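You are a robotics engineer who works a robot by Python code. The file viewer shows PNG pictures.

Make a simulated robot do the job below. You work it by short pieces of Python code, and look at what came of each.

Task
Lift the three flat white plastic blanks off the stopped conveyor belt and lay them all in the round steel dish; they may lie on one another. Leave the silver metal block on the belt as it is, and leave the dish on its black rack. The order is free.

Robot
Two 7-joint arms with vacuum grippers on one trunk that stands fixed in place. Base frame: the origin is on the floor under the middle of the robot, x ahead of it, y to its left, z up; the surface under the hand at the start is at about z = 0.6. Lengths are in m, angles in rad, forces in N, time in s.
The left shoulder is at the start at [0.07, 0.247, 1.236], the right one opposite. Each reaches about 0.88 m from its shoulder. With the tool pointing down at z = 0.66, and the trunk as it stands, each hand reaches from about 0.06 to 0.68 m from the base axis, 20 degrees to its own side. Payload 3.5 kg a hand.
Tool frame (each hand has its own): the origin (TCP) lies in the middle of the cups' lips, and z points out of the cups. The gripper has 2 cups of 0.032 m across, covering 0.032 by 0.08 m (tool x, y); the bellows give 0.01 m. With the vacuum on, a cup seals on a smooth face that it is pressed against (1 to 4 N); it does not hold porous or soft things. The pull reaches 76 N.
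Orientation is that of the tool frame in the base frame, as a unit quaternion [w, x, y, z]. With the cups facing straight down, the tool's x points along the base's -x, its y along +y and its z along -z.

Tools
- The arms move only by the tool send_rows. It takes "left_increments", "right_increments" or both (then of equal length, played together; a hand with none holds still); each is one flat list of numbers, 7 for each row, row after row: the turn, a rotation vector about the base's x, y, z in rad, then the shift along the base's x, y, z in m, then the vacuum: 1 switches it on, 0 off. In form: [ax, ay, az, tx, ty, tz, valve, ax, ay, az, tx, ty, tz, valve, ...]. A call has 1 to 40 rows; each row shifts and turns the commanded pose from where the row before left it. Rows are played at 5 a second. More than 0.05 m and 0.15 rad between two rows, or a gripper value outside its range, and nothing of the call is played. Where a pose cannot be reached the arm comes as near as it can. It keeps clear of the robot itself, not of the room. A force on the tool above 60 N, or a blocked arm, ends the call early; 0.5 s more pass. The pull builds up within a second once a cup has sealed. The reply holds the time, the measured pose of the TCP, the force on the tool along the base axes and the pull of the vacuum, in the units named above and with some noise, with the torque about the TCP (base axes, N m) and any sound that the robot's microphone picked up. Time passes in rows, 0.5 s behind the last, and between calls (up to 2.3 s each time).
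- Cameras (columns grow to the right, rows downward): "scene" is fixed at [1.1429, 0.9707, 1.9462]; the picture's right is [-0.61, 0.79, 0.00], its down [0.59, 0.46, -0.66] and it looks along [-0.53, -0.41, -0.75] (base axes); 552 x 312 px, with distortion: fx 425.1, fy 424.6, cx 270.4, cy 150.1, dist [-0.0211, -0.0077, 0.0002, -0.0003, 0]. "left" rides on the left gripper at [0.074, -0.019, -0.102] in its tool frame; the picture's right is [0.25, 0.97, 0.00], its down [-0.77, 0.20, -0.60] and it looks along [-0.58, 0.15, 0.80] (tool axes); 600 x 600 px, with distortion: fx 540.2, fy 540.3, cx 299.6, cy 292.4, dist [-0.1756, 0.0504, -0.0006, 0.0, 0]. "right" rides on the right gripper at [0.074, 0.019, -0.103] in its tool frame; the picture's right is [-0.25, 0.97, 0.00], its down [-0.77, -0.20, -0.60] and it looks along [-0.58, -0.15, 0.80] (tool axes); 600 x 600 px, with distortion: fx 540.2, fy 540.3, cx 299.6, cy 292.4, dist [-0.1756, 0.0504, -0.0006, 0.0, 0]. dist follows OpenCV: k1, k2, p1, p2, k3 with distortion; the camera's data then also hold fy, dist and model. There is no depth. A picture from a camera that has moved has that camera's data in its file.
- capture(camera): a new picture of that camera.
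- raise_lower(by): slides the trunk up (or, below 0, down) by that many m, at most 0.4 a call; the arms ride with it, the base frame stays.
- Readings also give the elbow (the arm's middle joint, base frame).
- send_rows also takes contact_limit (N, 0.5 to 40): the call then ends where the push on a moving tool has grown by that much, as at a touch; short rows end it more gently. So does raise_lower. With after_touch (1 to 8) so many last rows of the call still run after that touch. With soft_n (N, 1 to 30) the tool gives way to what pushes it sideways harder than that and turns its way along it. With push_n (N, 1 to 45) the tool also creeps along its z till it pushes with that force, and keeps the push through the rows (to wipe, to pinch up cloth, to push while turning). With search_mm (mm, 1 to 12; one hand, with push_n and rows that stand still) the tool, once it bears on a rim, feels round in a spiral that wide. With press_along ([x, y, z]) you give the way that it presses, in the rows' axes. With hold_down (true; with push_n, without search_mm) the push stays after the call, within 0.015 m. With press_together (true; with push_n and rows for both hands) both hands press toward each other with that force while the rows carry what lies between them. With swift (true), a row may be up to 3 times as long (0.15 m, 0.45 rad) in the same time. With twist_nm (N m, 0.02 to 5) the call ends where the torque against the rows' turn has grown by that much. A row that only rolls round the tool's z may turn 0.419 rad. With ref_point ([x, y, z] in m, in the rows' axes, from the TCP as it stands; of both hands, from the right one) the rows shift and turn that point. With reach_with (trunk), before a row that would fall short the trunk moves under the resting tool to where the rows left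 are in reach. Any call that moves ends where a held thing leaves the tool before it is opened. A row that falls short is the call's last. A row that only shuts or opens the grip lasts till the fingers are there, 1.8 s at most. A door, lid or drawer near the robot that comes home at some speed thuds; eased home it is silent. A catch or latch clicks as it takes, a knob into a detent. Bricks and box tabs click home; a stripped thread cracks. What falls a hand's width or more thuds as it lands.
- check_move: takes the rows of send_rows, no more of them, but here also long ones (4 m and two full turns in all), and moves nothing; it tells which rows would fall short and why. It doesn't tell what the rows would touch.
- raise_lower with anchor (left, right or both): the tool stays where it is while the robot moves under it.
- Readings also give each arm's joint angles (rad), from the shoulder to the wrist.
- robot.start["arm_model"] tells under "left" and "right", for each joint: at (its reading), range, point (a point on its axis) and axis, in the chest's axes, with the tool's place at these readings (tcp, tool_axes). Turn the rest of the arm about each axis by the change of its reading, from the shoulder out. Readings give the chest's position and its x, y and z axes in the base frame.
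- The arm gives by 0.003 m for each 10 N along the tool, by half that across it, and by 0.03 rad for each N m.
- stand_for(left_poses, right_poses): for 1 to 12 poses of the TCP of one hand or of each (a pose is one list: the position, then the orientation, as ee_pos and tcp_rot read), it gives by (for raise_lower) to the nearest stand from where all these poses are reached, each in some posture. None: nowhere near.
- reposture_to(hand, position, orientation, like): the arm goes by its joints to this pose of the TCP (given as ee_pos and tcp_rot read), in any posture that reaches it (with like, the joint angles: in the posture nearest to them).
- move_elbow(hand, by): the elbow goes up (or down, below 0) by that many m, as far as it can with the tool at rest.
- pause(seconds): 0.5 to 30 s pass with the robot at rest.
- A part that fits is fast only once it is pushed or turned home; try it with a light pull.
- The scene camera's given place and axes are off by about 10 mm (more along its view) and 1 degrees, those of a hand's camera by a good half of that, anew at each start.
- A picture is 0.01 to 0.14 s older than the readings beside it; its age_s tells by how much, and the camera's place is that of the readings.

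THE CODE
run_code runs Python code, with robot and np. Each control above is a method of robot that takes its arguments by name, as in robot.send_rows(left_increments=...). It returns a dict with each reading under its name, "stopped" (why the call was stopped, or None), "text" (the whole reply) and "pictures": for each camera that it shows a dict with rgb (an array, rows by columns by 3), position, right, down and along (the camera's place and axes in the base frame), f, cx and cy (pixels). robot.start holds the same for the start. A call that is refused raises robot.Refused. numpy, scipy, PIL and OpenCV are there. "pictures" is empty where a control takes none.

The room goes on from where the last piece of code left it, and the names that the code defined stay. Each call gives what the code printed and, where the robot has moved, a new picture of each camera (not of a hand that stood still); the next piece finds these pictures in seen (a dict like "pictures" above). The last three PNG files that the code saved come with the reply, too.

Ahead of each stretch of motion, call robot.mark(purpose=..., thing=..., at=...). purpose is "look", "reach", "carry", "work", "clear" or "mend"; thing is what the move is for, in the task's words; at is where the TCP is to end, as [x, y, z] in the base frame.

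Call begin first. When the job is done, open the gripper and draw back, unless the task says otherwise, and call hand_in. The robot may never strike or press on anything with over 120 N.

Request:
begin()

```text
The code runs in /workdir/runs/start0.
clock: 0.0
left_ee_pos: [0.345, 0.5339, 1.1821]
left_tcp_rot: [0.0, 0.0, 1.0, 0.0]
left_force: [-0.1, -0.2, 0.1]
left_ft_torque: [0.02, -0.01, 0.02]
left_pull: 0.1
left_joint angles: [2.555, -0.023, -1.271, 1.99, -0.846, -0.777, -0.543]
left_elbow: [0.2783, 0.2695, 1.5304]
right_ee_pos: [0.4555, 0.0552, 1.1339]
right_tcp_rot: [0.0, 0.0, 1.0, 0.001]
right_force: [0.3, 0.3, -0.7]
right_ft_torque: [0.01, -0.02, 0.03]
right_pull: 0.1
right_joint angles: [2.344, -0.091, 1.105, 1.656, 0.951, -0.723, 0.222]
right_elbow: [0.3343, -0.1836, 1.4705]
trunk travel left (down, up): [-0.732, 0.108]
chest position: [0.0001, 0.0, 1.2359]
chest axes: [[1.0, 0.0, -0.0001], [0.0, 1.0, -0.0002], [0.0001, 0.0002, 1.0]]
at 0 s; pictures: scene, right, left
```

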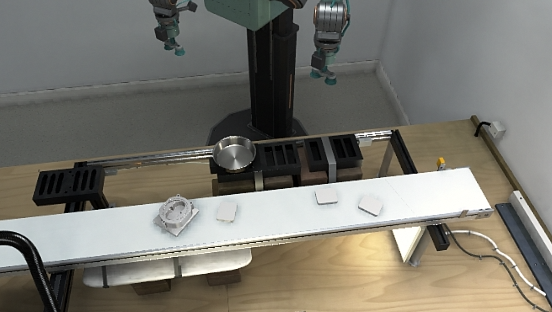

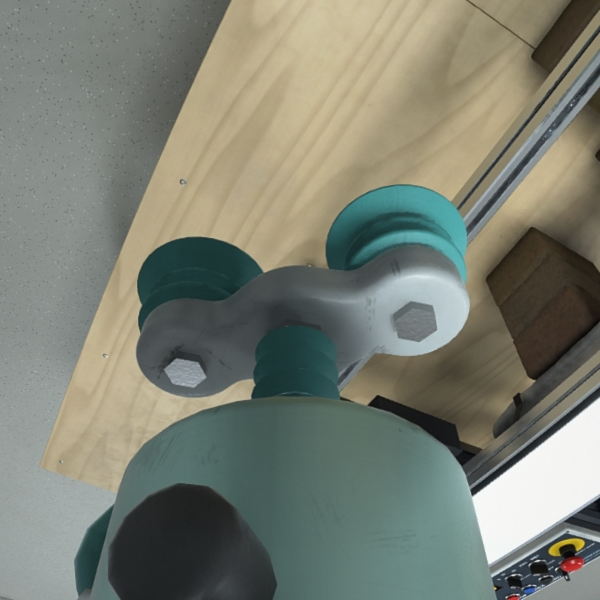

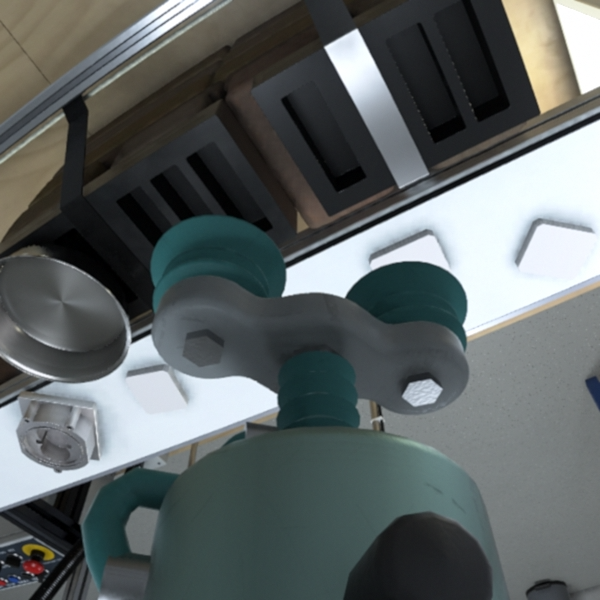

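```python
from PIL import Image
import cv2
S=robot.start
print(S.keys())
for k,p in S['pictures'].items():
    print(k,{a:b for a,b in p.items() if a!='rgb'})
print(S['arm_model'])
im=Image.fromarray(S['pictures']['scene']['rgb'])
im.crop((130,110,410,260)).resize((1400,750),Image.LANCZOS).save('a.png')
im.resize((1656,936),Image.LANCZOS).save('b.png')
Image.fromarray(S['pictures']['left']['rgb']).resize((1200,1200),Image.LANCZOS).save('c.png')
```

```text
dict_keys(['stopped', 'text', 'clock', 'left_ee_pos', 'left_tcp_rot', 'left_force', 'left_ft_torque', 'left_pull', 'left_joint angles', 'left_elbow', 'right_ee_pos', 'right_tcp_rot', 'right_force', 'right_ft_torque', 'right_pull', 'right_joint angles', 'right_elbow', 'trunk travel left (down, up)', 'chest position', 'chest axes', 'pictures', 'arm_model'])
scene {'position': array([1.1429, 0.9707, 1.9462]), 'right': array([-0.6121,  0.7908,  0.    ]), 'down': array([ 0.5906,  0.4572, -0.6649]), 'along': array([-0.5258, -0.407 , -0.7469]), 'f': 425.1, 'cx': 270.4, 'cy': 150.1, 'fy': 424.6, 'dist': array([-0.0211, -0.0077,  0.0002, -0.0003,  0.    ]), 'model': 'radial', 'age_s': 0.088}
right {'position': array([0.3812, 0.0738, 1.2354]), 'right': array([2.536e-01, 9.674e-01, 2.000e-04]), 'down': array([ 0.771 , -0.2022,  0.604 ]), 'along': array([ 0.5843, -0.153 , -0.797 ]), 'f': 540.2, 'cx': 299.6, 'cy': 292.4, 'fy': 540.3, 'dist': array([-0.1756,  0.0504, -0.0006,  0.    ,  0.    ]), 'model': 'radial', 'age_s': 0.084}
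left {'position': array([0.2699, 0.5147, 1.2864]), 'right': array([-2.540e-01,  9.672e-01,  7.000e-04]), 'down': array([0.7711, 0.2021, 0.6038]), 'along': array([ 0.5838,  0.1539, -0.7972]), 'f': 540.2, 'cx': 299.6, 'cy': 292.4, 'fy': 540.3, 'dist': array([-0.1756,  0.0504, -0.0006,  0.    ,  0.    ]), 'model': 'radial', 'age_s': 0.089}
{'left': {'at': [2.55464, -0.02217, -1.27008, 1.98985, -0.84701, -0.7765, -0.54245], 'range': [[-1.15192, 2.96706], [-0.40143, 2.56563], [-2.56563, 2.56563], [0.03491, 2.51327], [-1.46608, 1.46608], [-2.00713, 2.00713], [-3.00197, 3.00197]], 'point': [[0.0698, 0.174, 0.0001], [0.0698, 0.2465, 0.0001], [0.1292, 0.2441, 0.0893], [0.2756, 0.2682, 0.293], [0.2974, 0.5053, 0.1938], [0.344, 0.5334, 0.1384], [0.344, 0.5334, 0.0834]], 'axis': [[0.0, -1.0, -0.0002], [-0.8327, -0.0001, 0.5538], [-0.5536, 0.0224, -0.8325], [-0.7916, 0.2961, 0.5345], [0.6109, 0.3682, 0.7009], [0.5162, -0.8565, 0.0], [-0.0002, -0.0001, 1.0]], 'slides': [False, False, False, False, False, False, False], 'tcp': [0.3441, 0.5335, -0.0516], 'tool_axes': [[-1.0, 0.0, -0.0002], [0.0, 1.0, 0.0001], [0.0002, 0.0001, -1.0]]}, 'right': {'at': [2.3438, -0.09023, 1.10479, 1.65579, 0.95138, -0.72239, 0.22235], 'range': [[-1.15192, 2.96706], [-0.40143, 2.56563], [-2.56563, 2.56563], [0.03491, 2.51327], [-1.46608, 1.46608], [-2.00713, 2.00713], [-3.00197, 3.00197]], 'point': [[0.0698, -0.1744, 0.0001], [0.0698, -0.2469, 0.0], [0.1462, -0.2373, 0.0746], [0.3324, -0.1871, 0.2368], [0.4051, 0.0431, 0.1459], [0.4551, 0.0545, 0.0876], [0.4551, 0.0545, 0.0326]], 'axis': [[0.0, -1.0, -0.0002], [0.6984, 0.0001, -0.7158], [0.7128, 0.09, 0.6955], [-0.6529, 0.4474, 0.6112], [-0.732, -0.1652, -0.661], [0.2205, -0.9754, -0.0005], [-0.0004, 0.0004, -1.0]], 'slides': [False, False, False, False, False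, False, False], 'tcp': [0.4551, 0.0545, -0.1024], 'tool_axes': [[-1.0, 0.0001, 0.0004], [0.0001, 1.0, 0.0004], [-0.0004, 0.0004, -1.0]]}}
at 0 s; pictures: a.png, b.png, c.png
```

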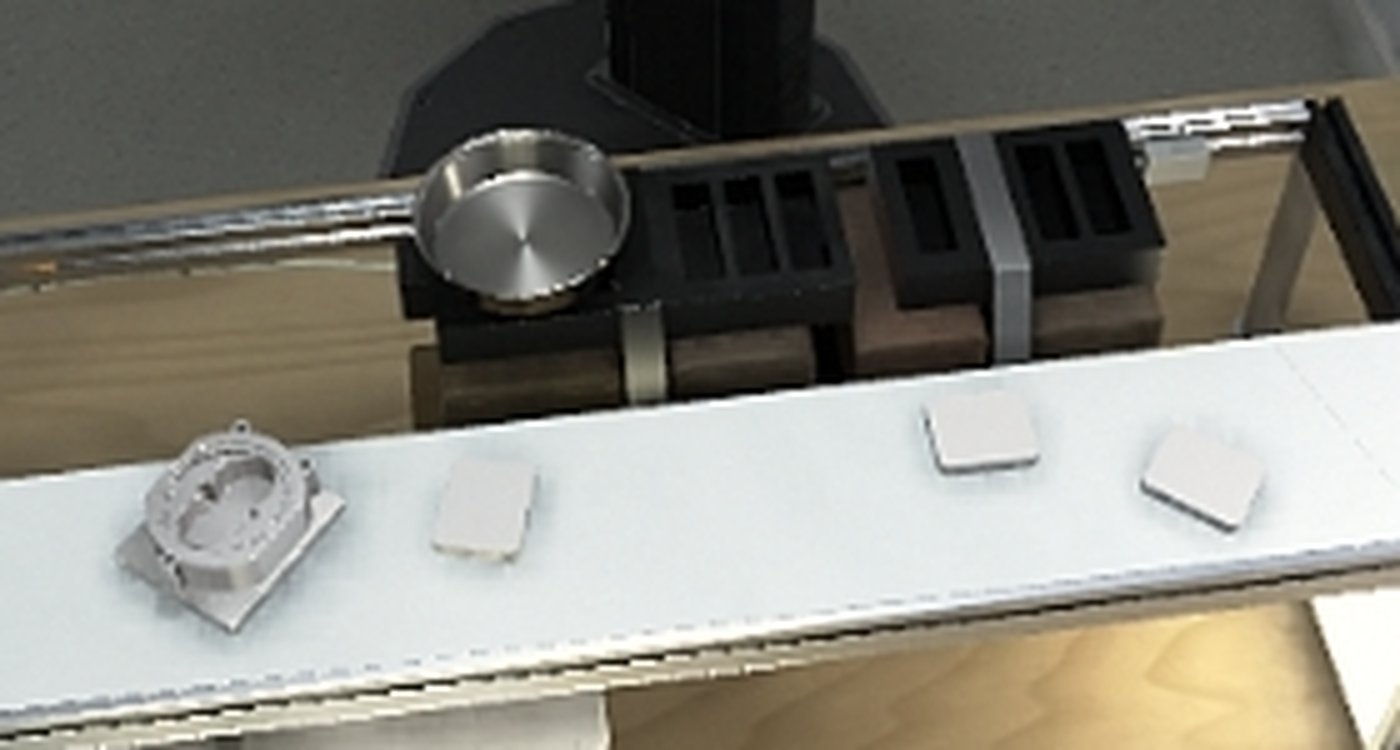

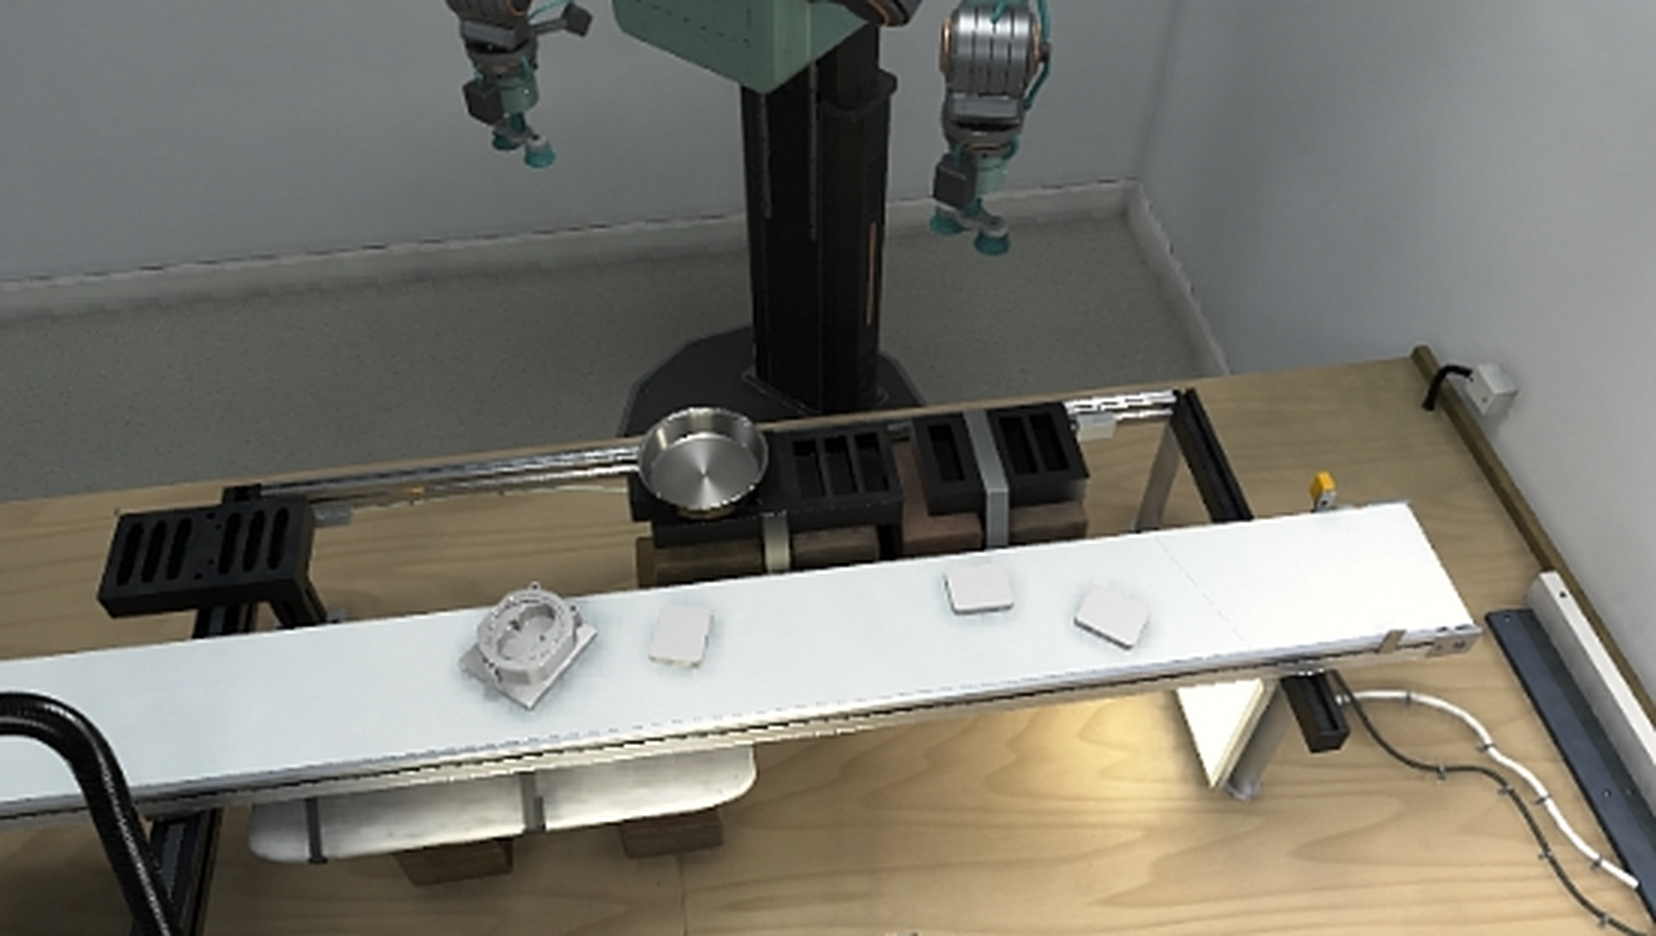

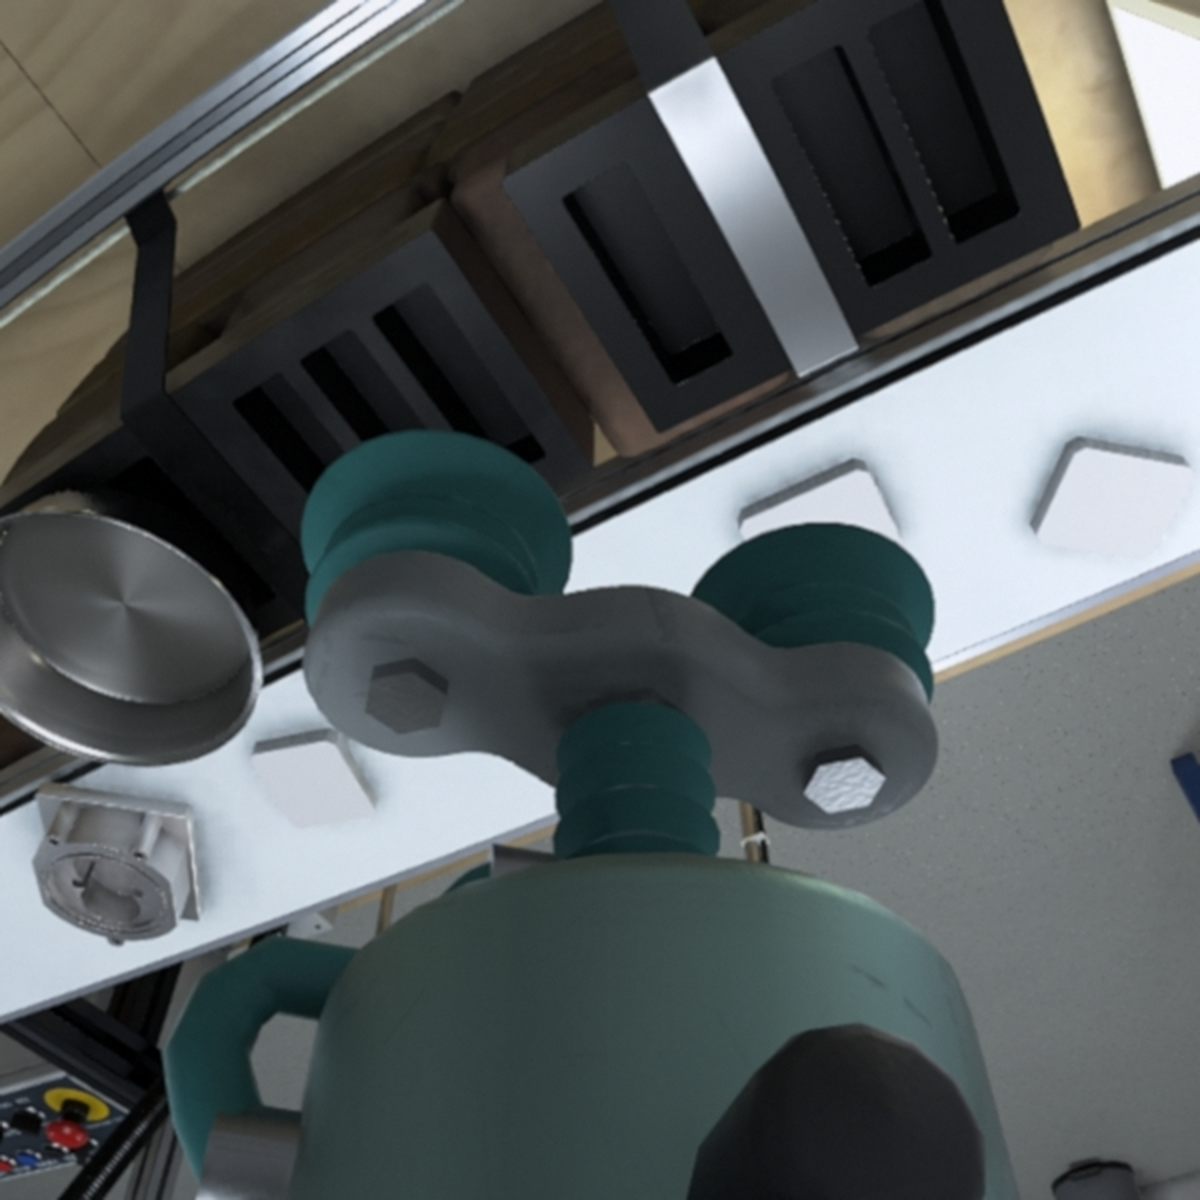

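```python
def Kof(p): return np.array([[p['f'],0,p['cx']],[0,p['fy'],p['cy']],[0,0,1.]])
def Rof(p): return np.stack([p['right'],p['down'],p['along']],1)
def ray(p,uv):
    u=cv2.undistortPointsIter(np.array(uv,float).reshape(-1,1,2),Kof(p),np.array(p['dist'],float),None,None,(3,100,1e-9)).reshape(2)
    d=Rof(p)@np.array([u[0],u[1],1.]); return np.array(p['position']),d/np.linalg.norm(d)
def onz(p,uv,z):
    o,d=ray(p,uv); return o+d*(z-o[2])/d[2]
def proj(p,X):
    X=np.atleast_2d(np.array(X,float)); c=(X-p['position'])@Rof(p)
    uv,_=cv2.projectPoints(c,np.zeros(3),np.zeros(3),Kof(p),np.array(p['dist'],float)); return uv.reshape(-1,2)
def tri(obs):
    A=np.zeros((3,3));b=np.zeros(3);rs=[ray(p,uv) for p,uv in obs]
    for o,d in rs:
        M=np.eye(3)-np.outer(d,d);A+=M;b+=M@o
    X=np.linalg.solve(A,b)
    return X,[np.linalg.norm(np.cross(X-o,d)) for o,d in rs]
np.set_printoptions(precision=4,suppress=True)
P0=S['pictures'];sc=P0['scene'];lf=P0['left']
A=lambda x,y:(130+(x+.5)/5-.5,110+(y+.5)/5-.5)
C=lambda x,y:((x+.5)/2-.5,(y+.5)/2-.5)
for n,a,c in [('dishfloor',A(525,243),C(124,604)),('b1',A(487,505),C(313,782)),('b3',A(1203,474),C(1112,500)),('rack corner',A(1163,245),C(1081,228)),('rack c2',A(898,277),C(659,432)),('rackc3',A(872,146),C(503,180)),('strap',A(1029,265),C(858,349)),('strap',A(994,267),C(799,376))]:
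    print(n,tri([(sc,a),(lf,c)]))
# average scene captures
ims=[robot.capture(camera='scene')['pictures']['scene']['rgb'].astype(float) for i in range(6)]
avg=np.mean(ims,0)
iml=[robot.capture(camera='left')['pictures']['left'] for i in range(4)]
avgl=np.mean([i['rgb'].astype(float) for i in iml],0)
def zoom(a,box,s,name,lo=0,hi=255):
    a=np.clip((a.astype(float)-lo)/(hi-lo)*255,0,255).astype(np.uint8)
    Image.fromarray(a).crop(box).resize(((box[2]-box[0])*s,(box[3]-box[1])*s),Image.BICUBIC).save(name)
zoom(avg,(300,175,400,230),14,'a.png',120,255)
zoom(avg,(195,125,275,230),10,'b.png',0,255)
zoom(avgl,(350,200,600,300),6,'c.png',120,255)
```

```text
dishfloor (array([0.5549, 0.3921, 0.9792]), [np.float64(0.01142254225952434), np.float64(0.011422542259524424)])
b1 (array([0.6858, 0.4707, 0.9326]), [np.float64(0.008241311291440585), np.float64(0.008241311291440522)])
b3 (array([0.4289, 0.7709, 0.9407]), [np.float64(0.004993565086078685), np.float64(0.004993565086078667)])
rack corner (array([0.3266, 0.6806, 0.9824]), [np.float64(0.0037395262319359045), np.float64(0.003739526231935843)])
rack c2 (array([0.434 , 0.5733, 0.9755]), [np.float64(0.004726404798185292), np.float64(0.004726404798185367)])
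rackc3 (array([0.3633, 0.5058, 0.9845]), [np.float64(0.005625917230412336), np.float64(0.005625917230412655)])
strap (array([0.3847, 0.6276, 0.981 ]), [np.float64(5.796176033537228e-05), np.float64(5.796176033549451e-05)])
strap (array([0.3986, 0.6125, 0.9812]), [np.float64(0.000601830073836002), np.float64(0.000601830073836021)])
at 0 s; pictures: a.png, b.png, c.png
```

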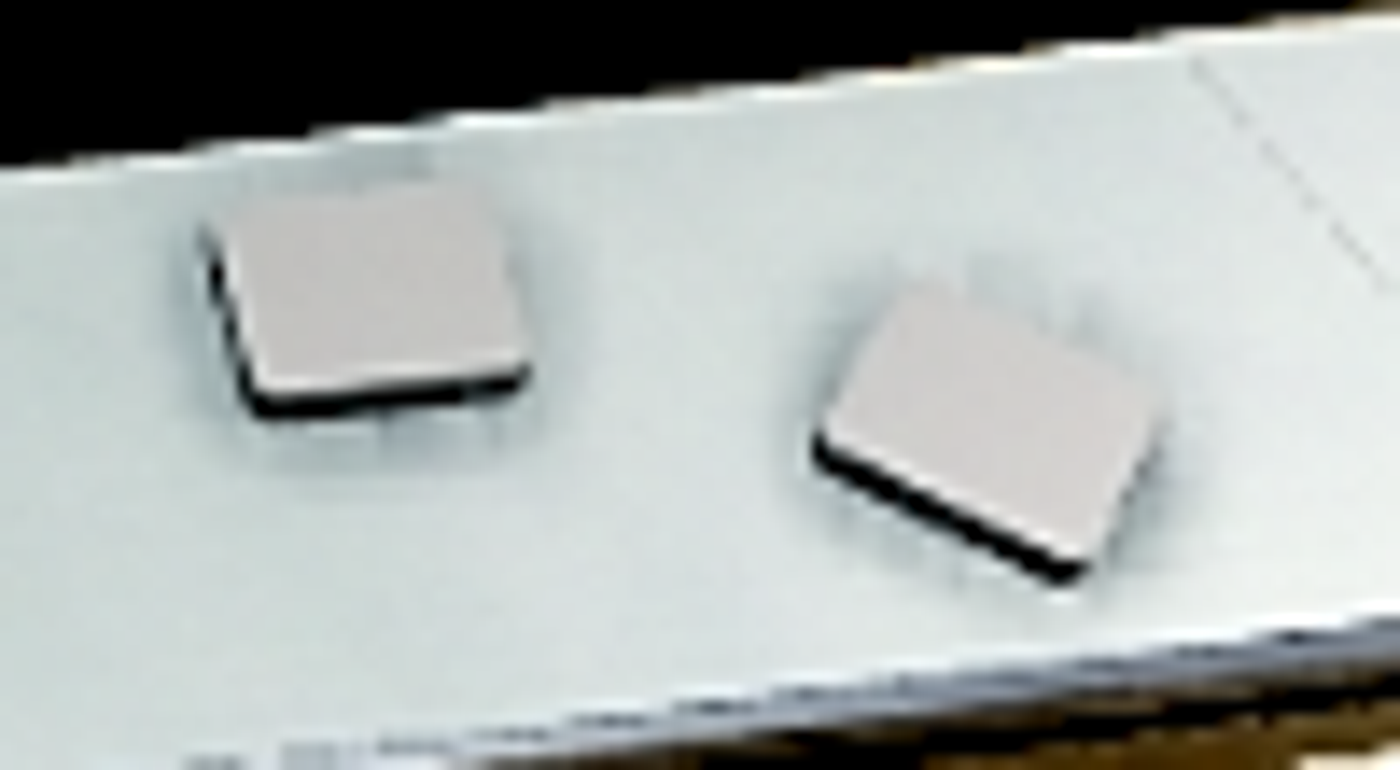

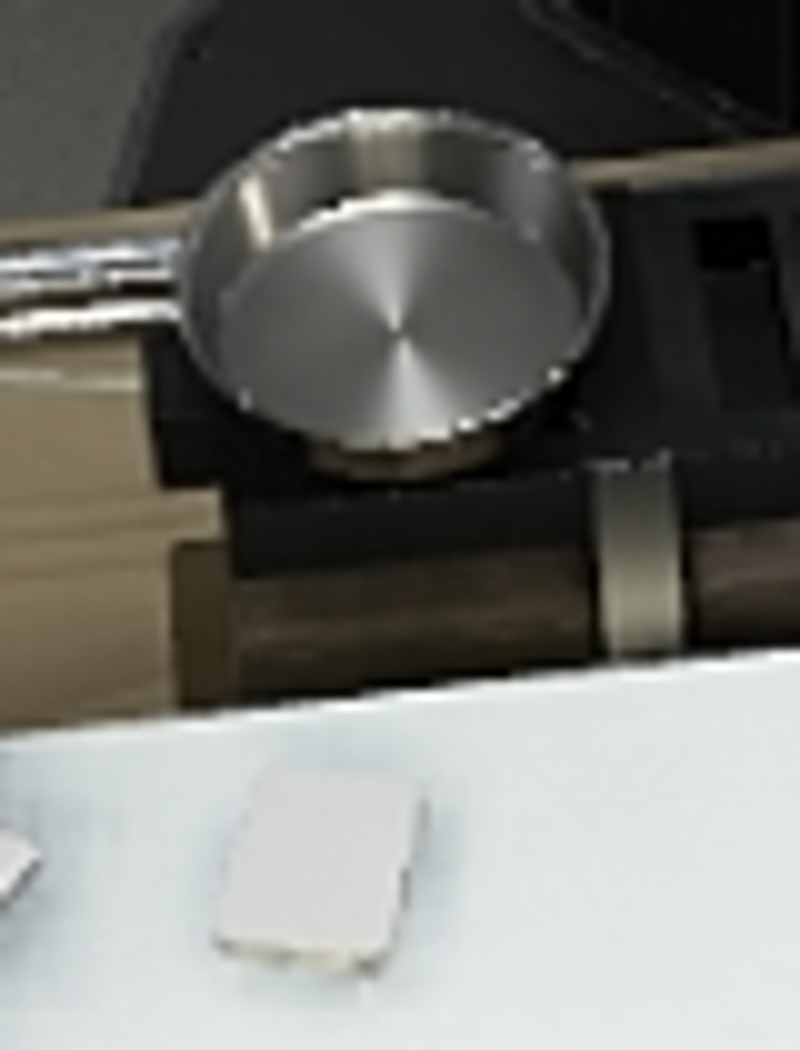

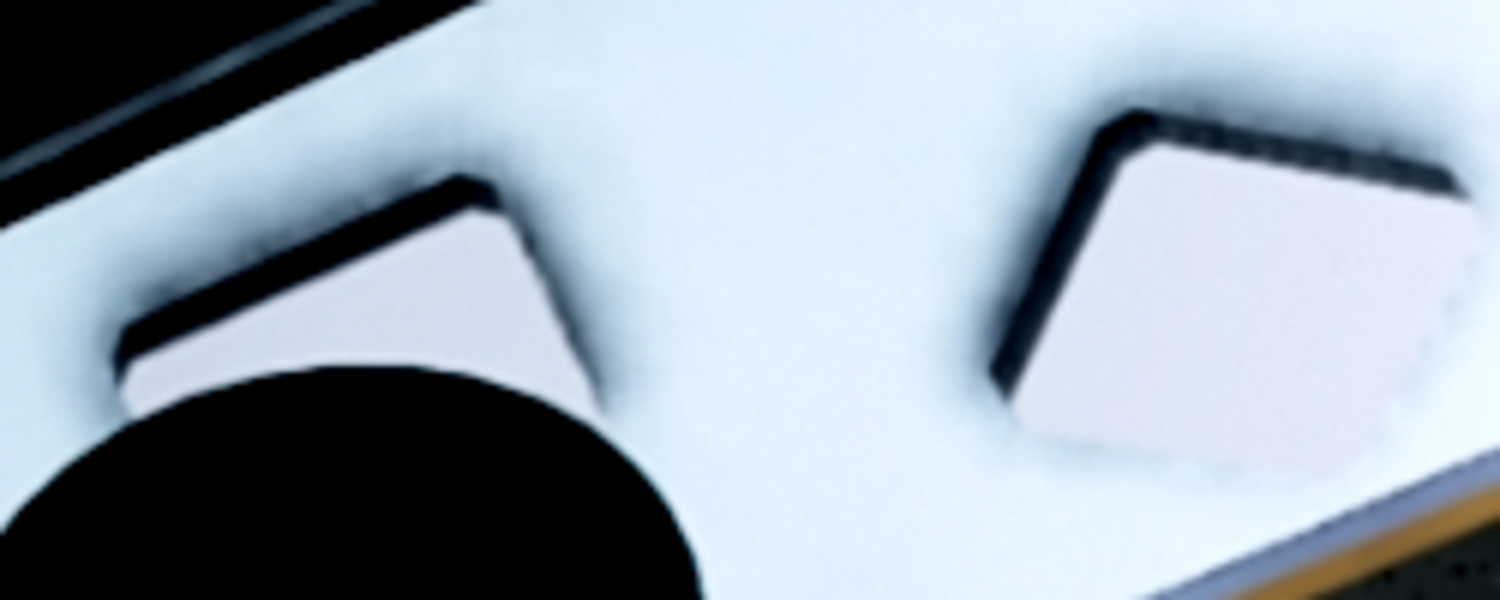

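```python
def ortho(p,img,z,xr,yr,res=0.0005):
    xs=np.arange(xr[1],xr[0],-res);ys=np.arange(yr[1],yr[0],-res)
    X,Y=np.meshgrid(xs,ys,indexing='ij')
    c=(np.stack([X,Y,np.full_like(X,z)],-1)-p['position'])@Rof(p)
    x=c[...,0]/c[...,2];y=c[...,1]/c[...,2];r2=x*x+y*y
    k1,k2,p1,p2,k3=p['dist'];f=1+k1*r2+k2*r2*r2
    u=(x*f+2*p1*x*y+p2*(r2+2*x*x))*p['f']+p['cx'];v=(y*f+p1*(r2+2*y*y)+2*p2*x*y)*p['fy']+p['cy']
    u[c[...,2]<=0]=-10
    o=cv2.remap(np.asarray(img).astype(np.uint8),u.astype(np.float32),v.astype(np.float32),cv2.INTER_CUBIC)
    o=np.ascontiguousarray(o)
    for gx in np.arange(np.ceil(xr[0]/.05)*.05,xr[1],.05):
        for gy in np.arange(np.ceil(yr[0]/.05)*.05,yr[1],.05):
            q=(int(round((yr[1]-gy)/res)),int(round((xr[1]-gx)/res)))
            cv2.drawMarker(o,q,(255,0,0),0,7,1);cv2.putText(o,'%.2f,%.2f'%(gx,gy),(q[0]+2,q[1]-3),0,.33,(255,0,0),1)
    return o
Image.fromarray(ortho(sc,avg,.938,(.3,.85),(.28,.86))).save('a.png')
Image.fromarray(ortho(lf,avgl,.938,(.3,.85),(.28,.86))).save('b.png')
from scipy.spatial.transform import Rotation as Rot
def Rq(q): return Rot.from_quat([q[1],q[2],q[3],q[0]]).as_matrix()
th=np.linspace(0,2*np.pi,60)
def cups(pos,q):
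    R=Rq(q);return [np.array(pos)+np.stack([.016*np.cos(th),s*.024+.016*np.sin(th),0*th],1)@R.T for s in(-1,1)]
def overlay(p,img,polys,s=2,box=None,col=(255,0,0)):
    a=np.asarray(img).astype(np.uint8)
    if box is None: box=(0,0,a.shape[1],a.shape[0])
    o=np.array(Image.fromarray(a).crop(box).resize(((box[2]-box[0])*s,(box[3]-box[1])*s),Image.BICUBIC))
    for X in polys:
        uv=(proj(p,X)-np.array(box[:2])+.5)*s-.5
        cv2.polylines(o,[np.round(uv*16).astype(np.int32)],False,col,1,cv2.LINE_AA,4)
    return o
o1=overlay(lf,avgl,cups(S['left_ee_pos'],S['left_tcp_rot']),3,(120,190,500,400))
o2=overlay(sc,avg,cups(S['left_ee_pos'],S['left_tcp_rot'])+cups(S['right_ee_pos'],S['right_tcp_rot']),5,(135,10,363,110))
Image.fromarray(np.vstack([o1,o2])).save('c.png')
```

```text
at 0 s; pictures: a.png, b.png, c.png
```

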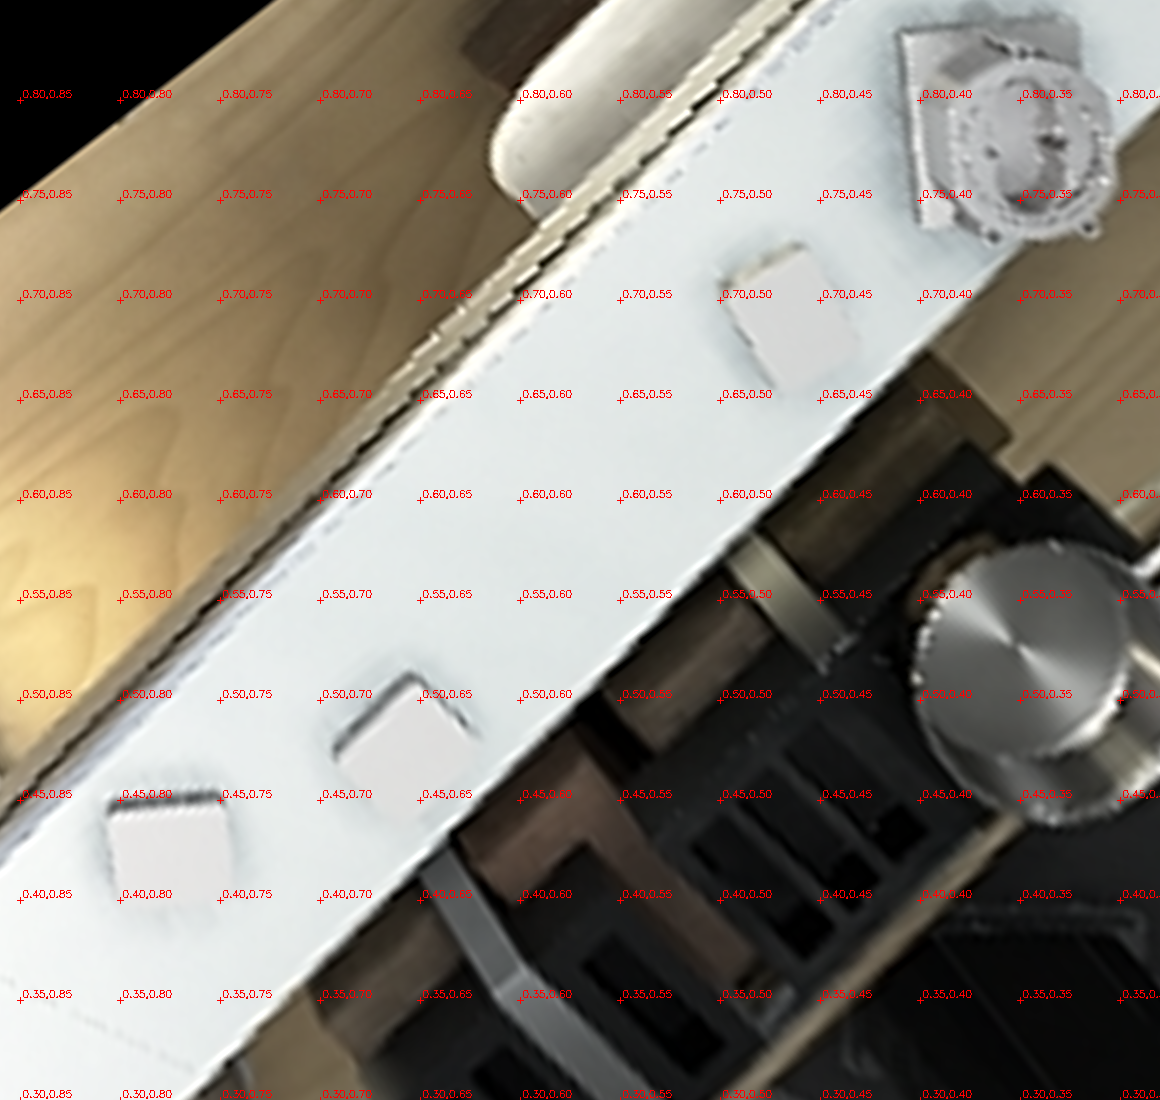

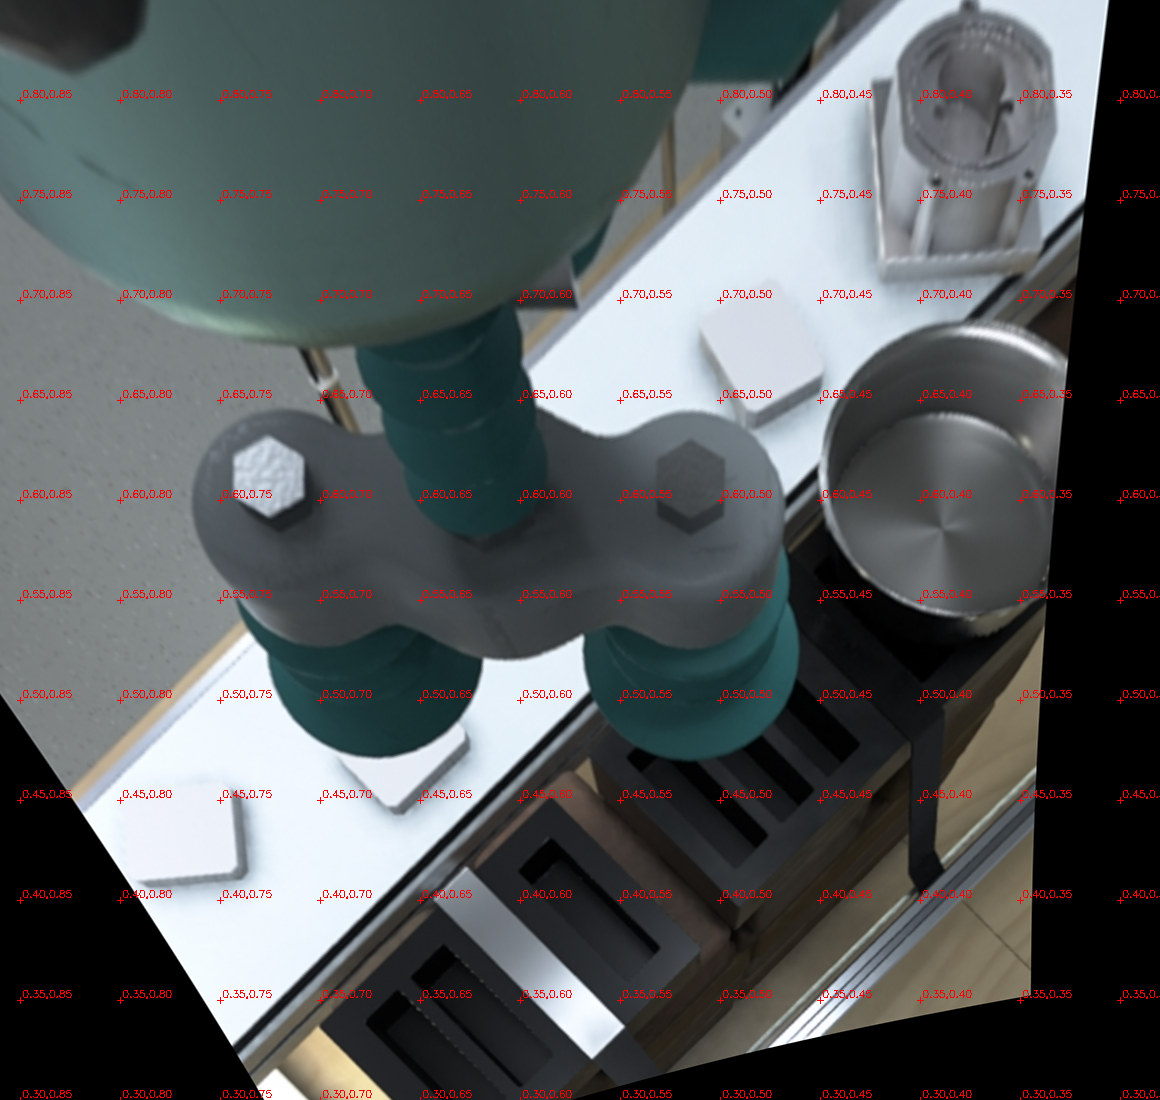

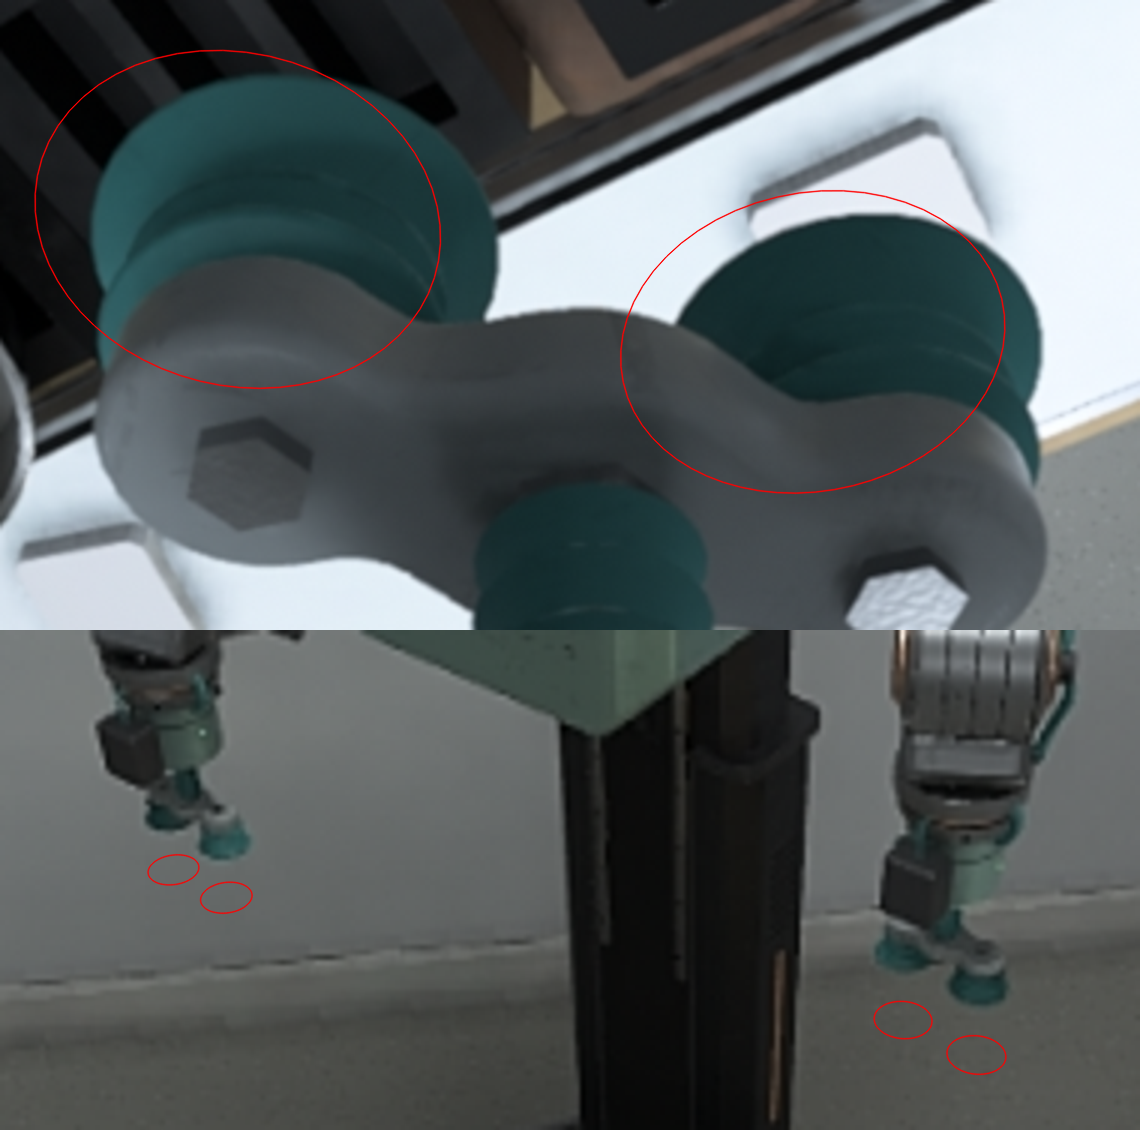

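```python
def zoomg(a,box,s,name=None,lo=0,hi=255,g=1.,step=10):
    a=(np.clip((np.asarray(a).astype(float)-lo)/(hi-lo),0,1)**g*255).astype(np.uint8)
    o=np.array(Image.fromarray(a).crop(box).resize(((box[2]-box[0])*s,(box[3]-box[1])*s),Image.BICUBIC))
    if name: Image.fromarray(o).save(name)
    return o
zoomg(avg,(255,128,395,220),10,'a.png',0,255,.5)
zoomg(avgl,(0,230,200,480),5,'b.png',0,255,1.)
zoomg(avgl,(80,0,560,260),3,'c.png',0,255,.55)
```

```text
at 0 s; pictures: a.png, b.png, c.png
```

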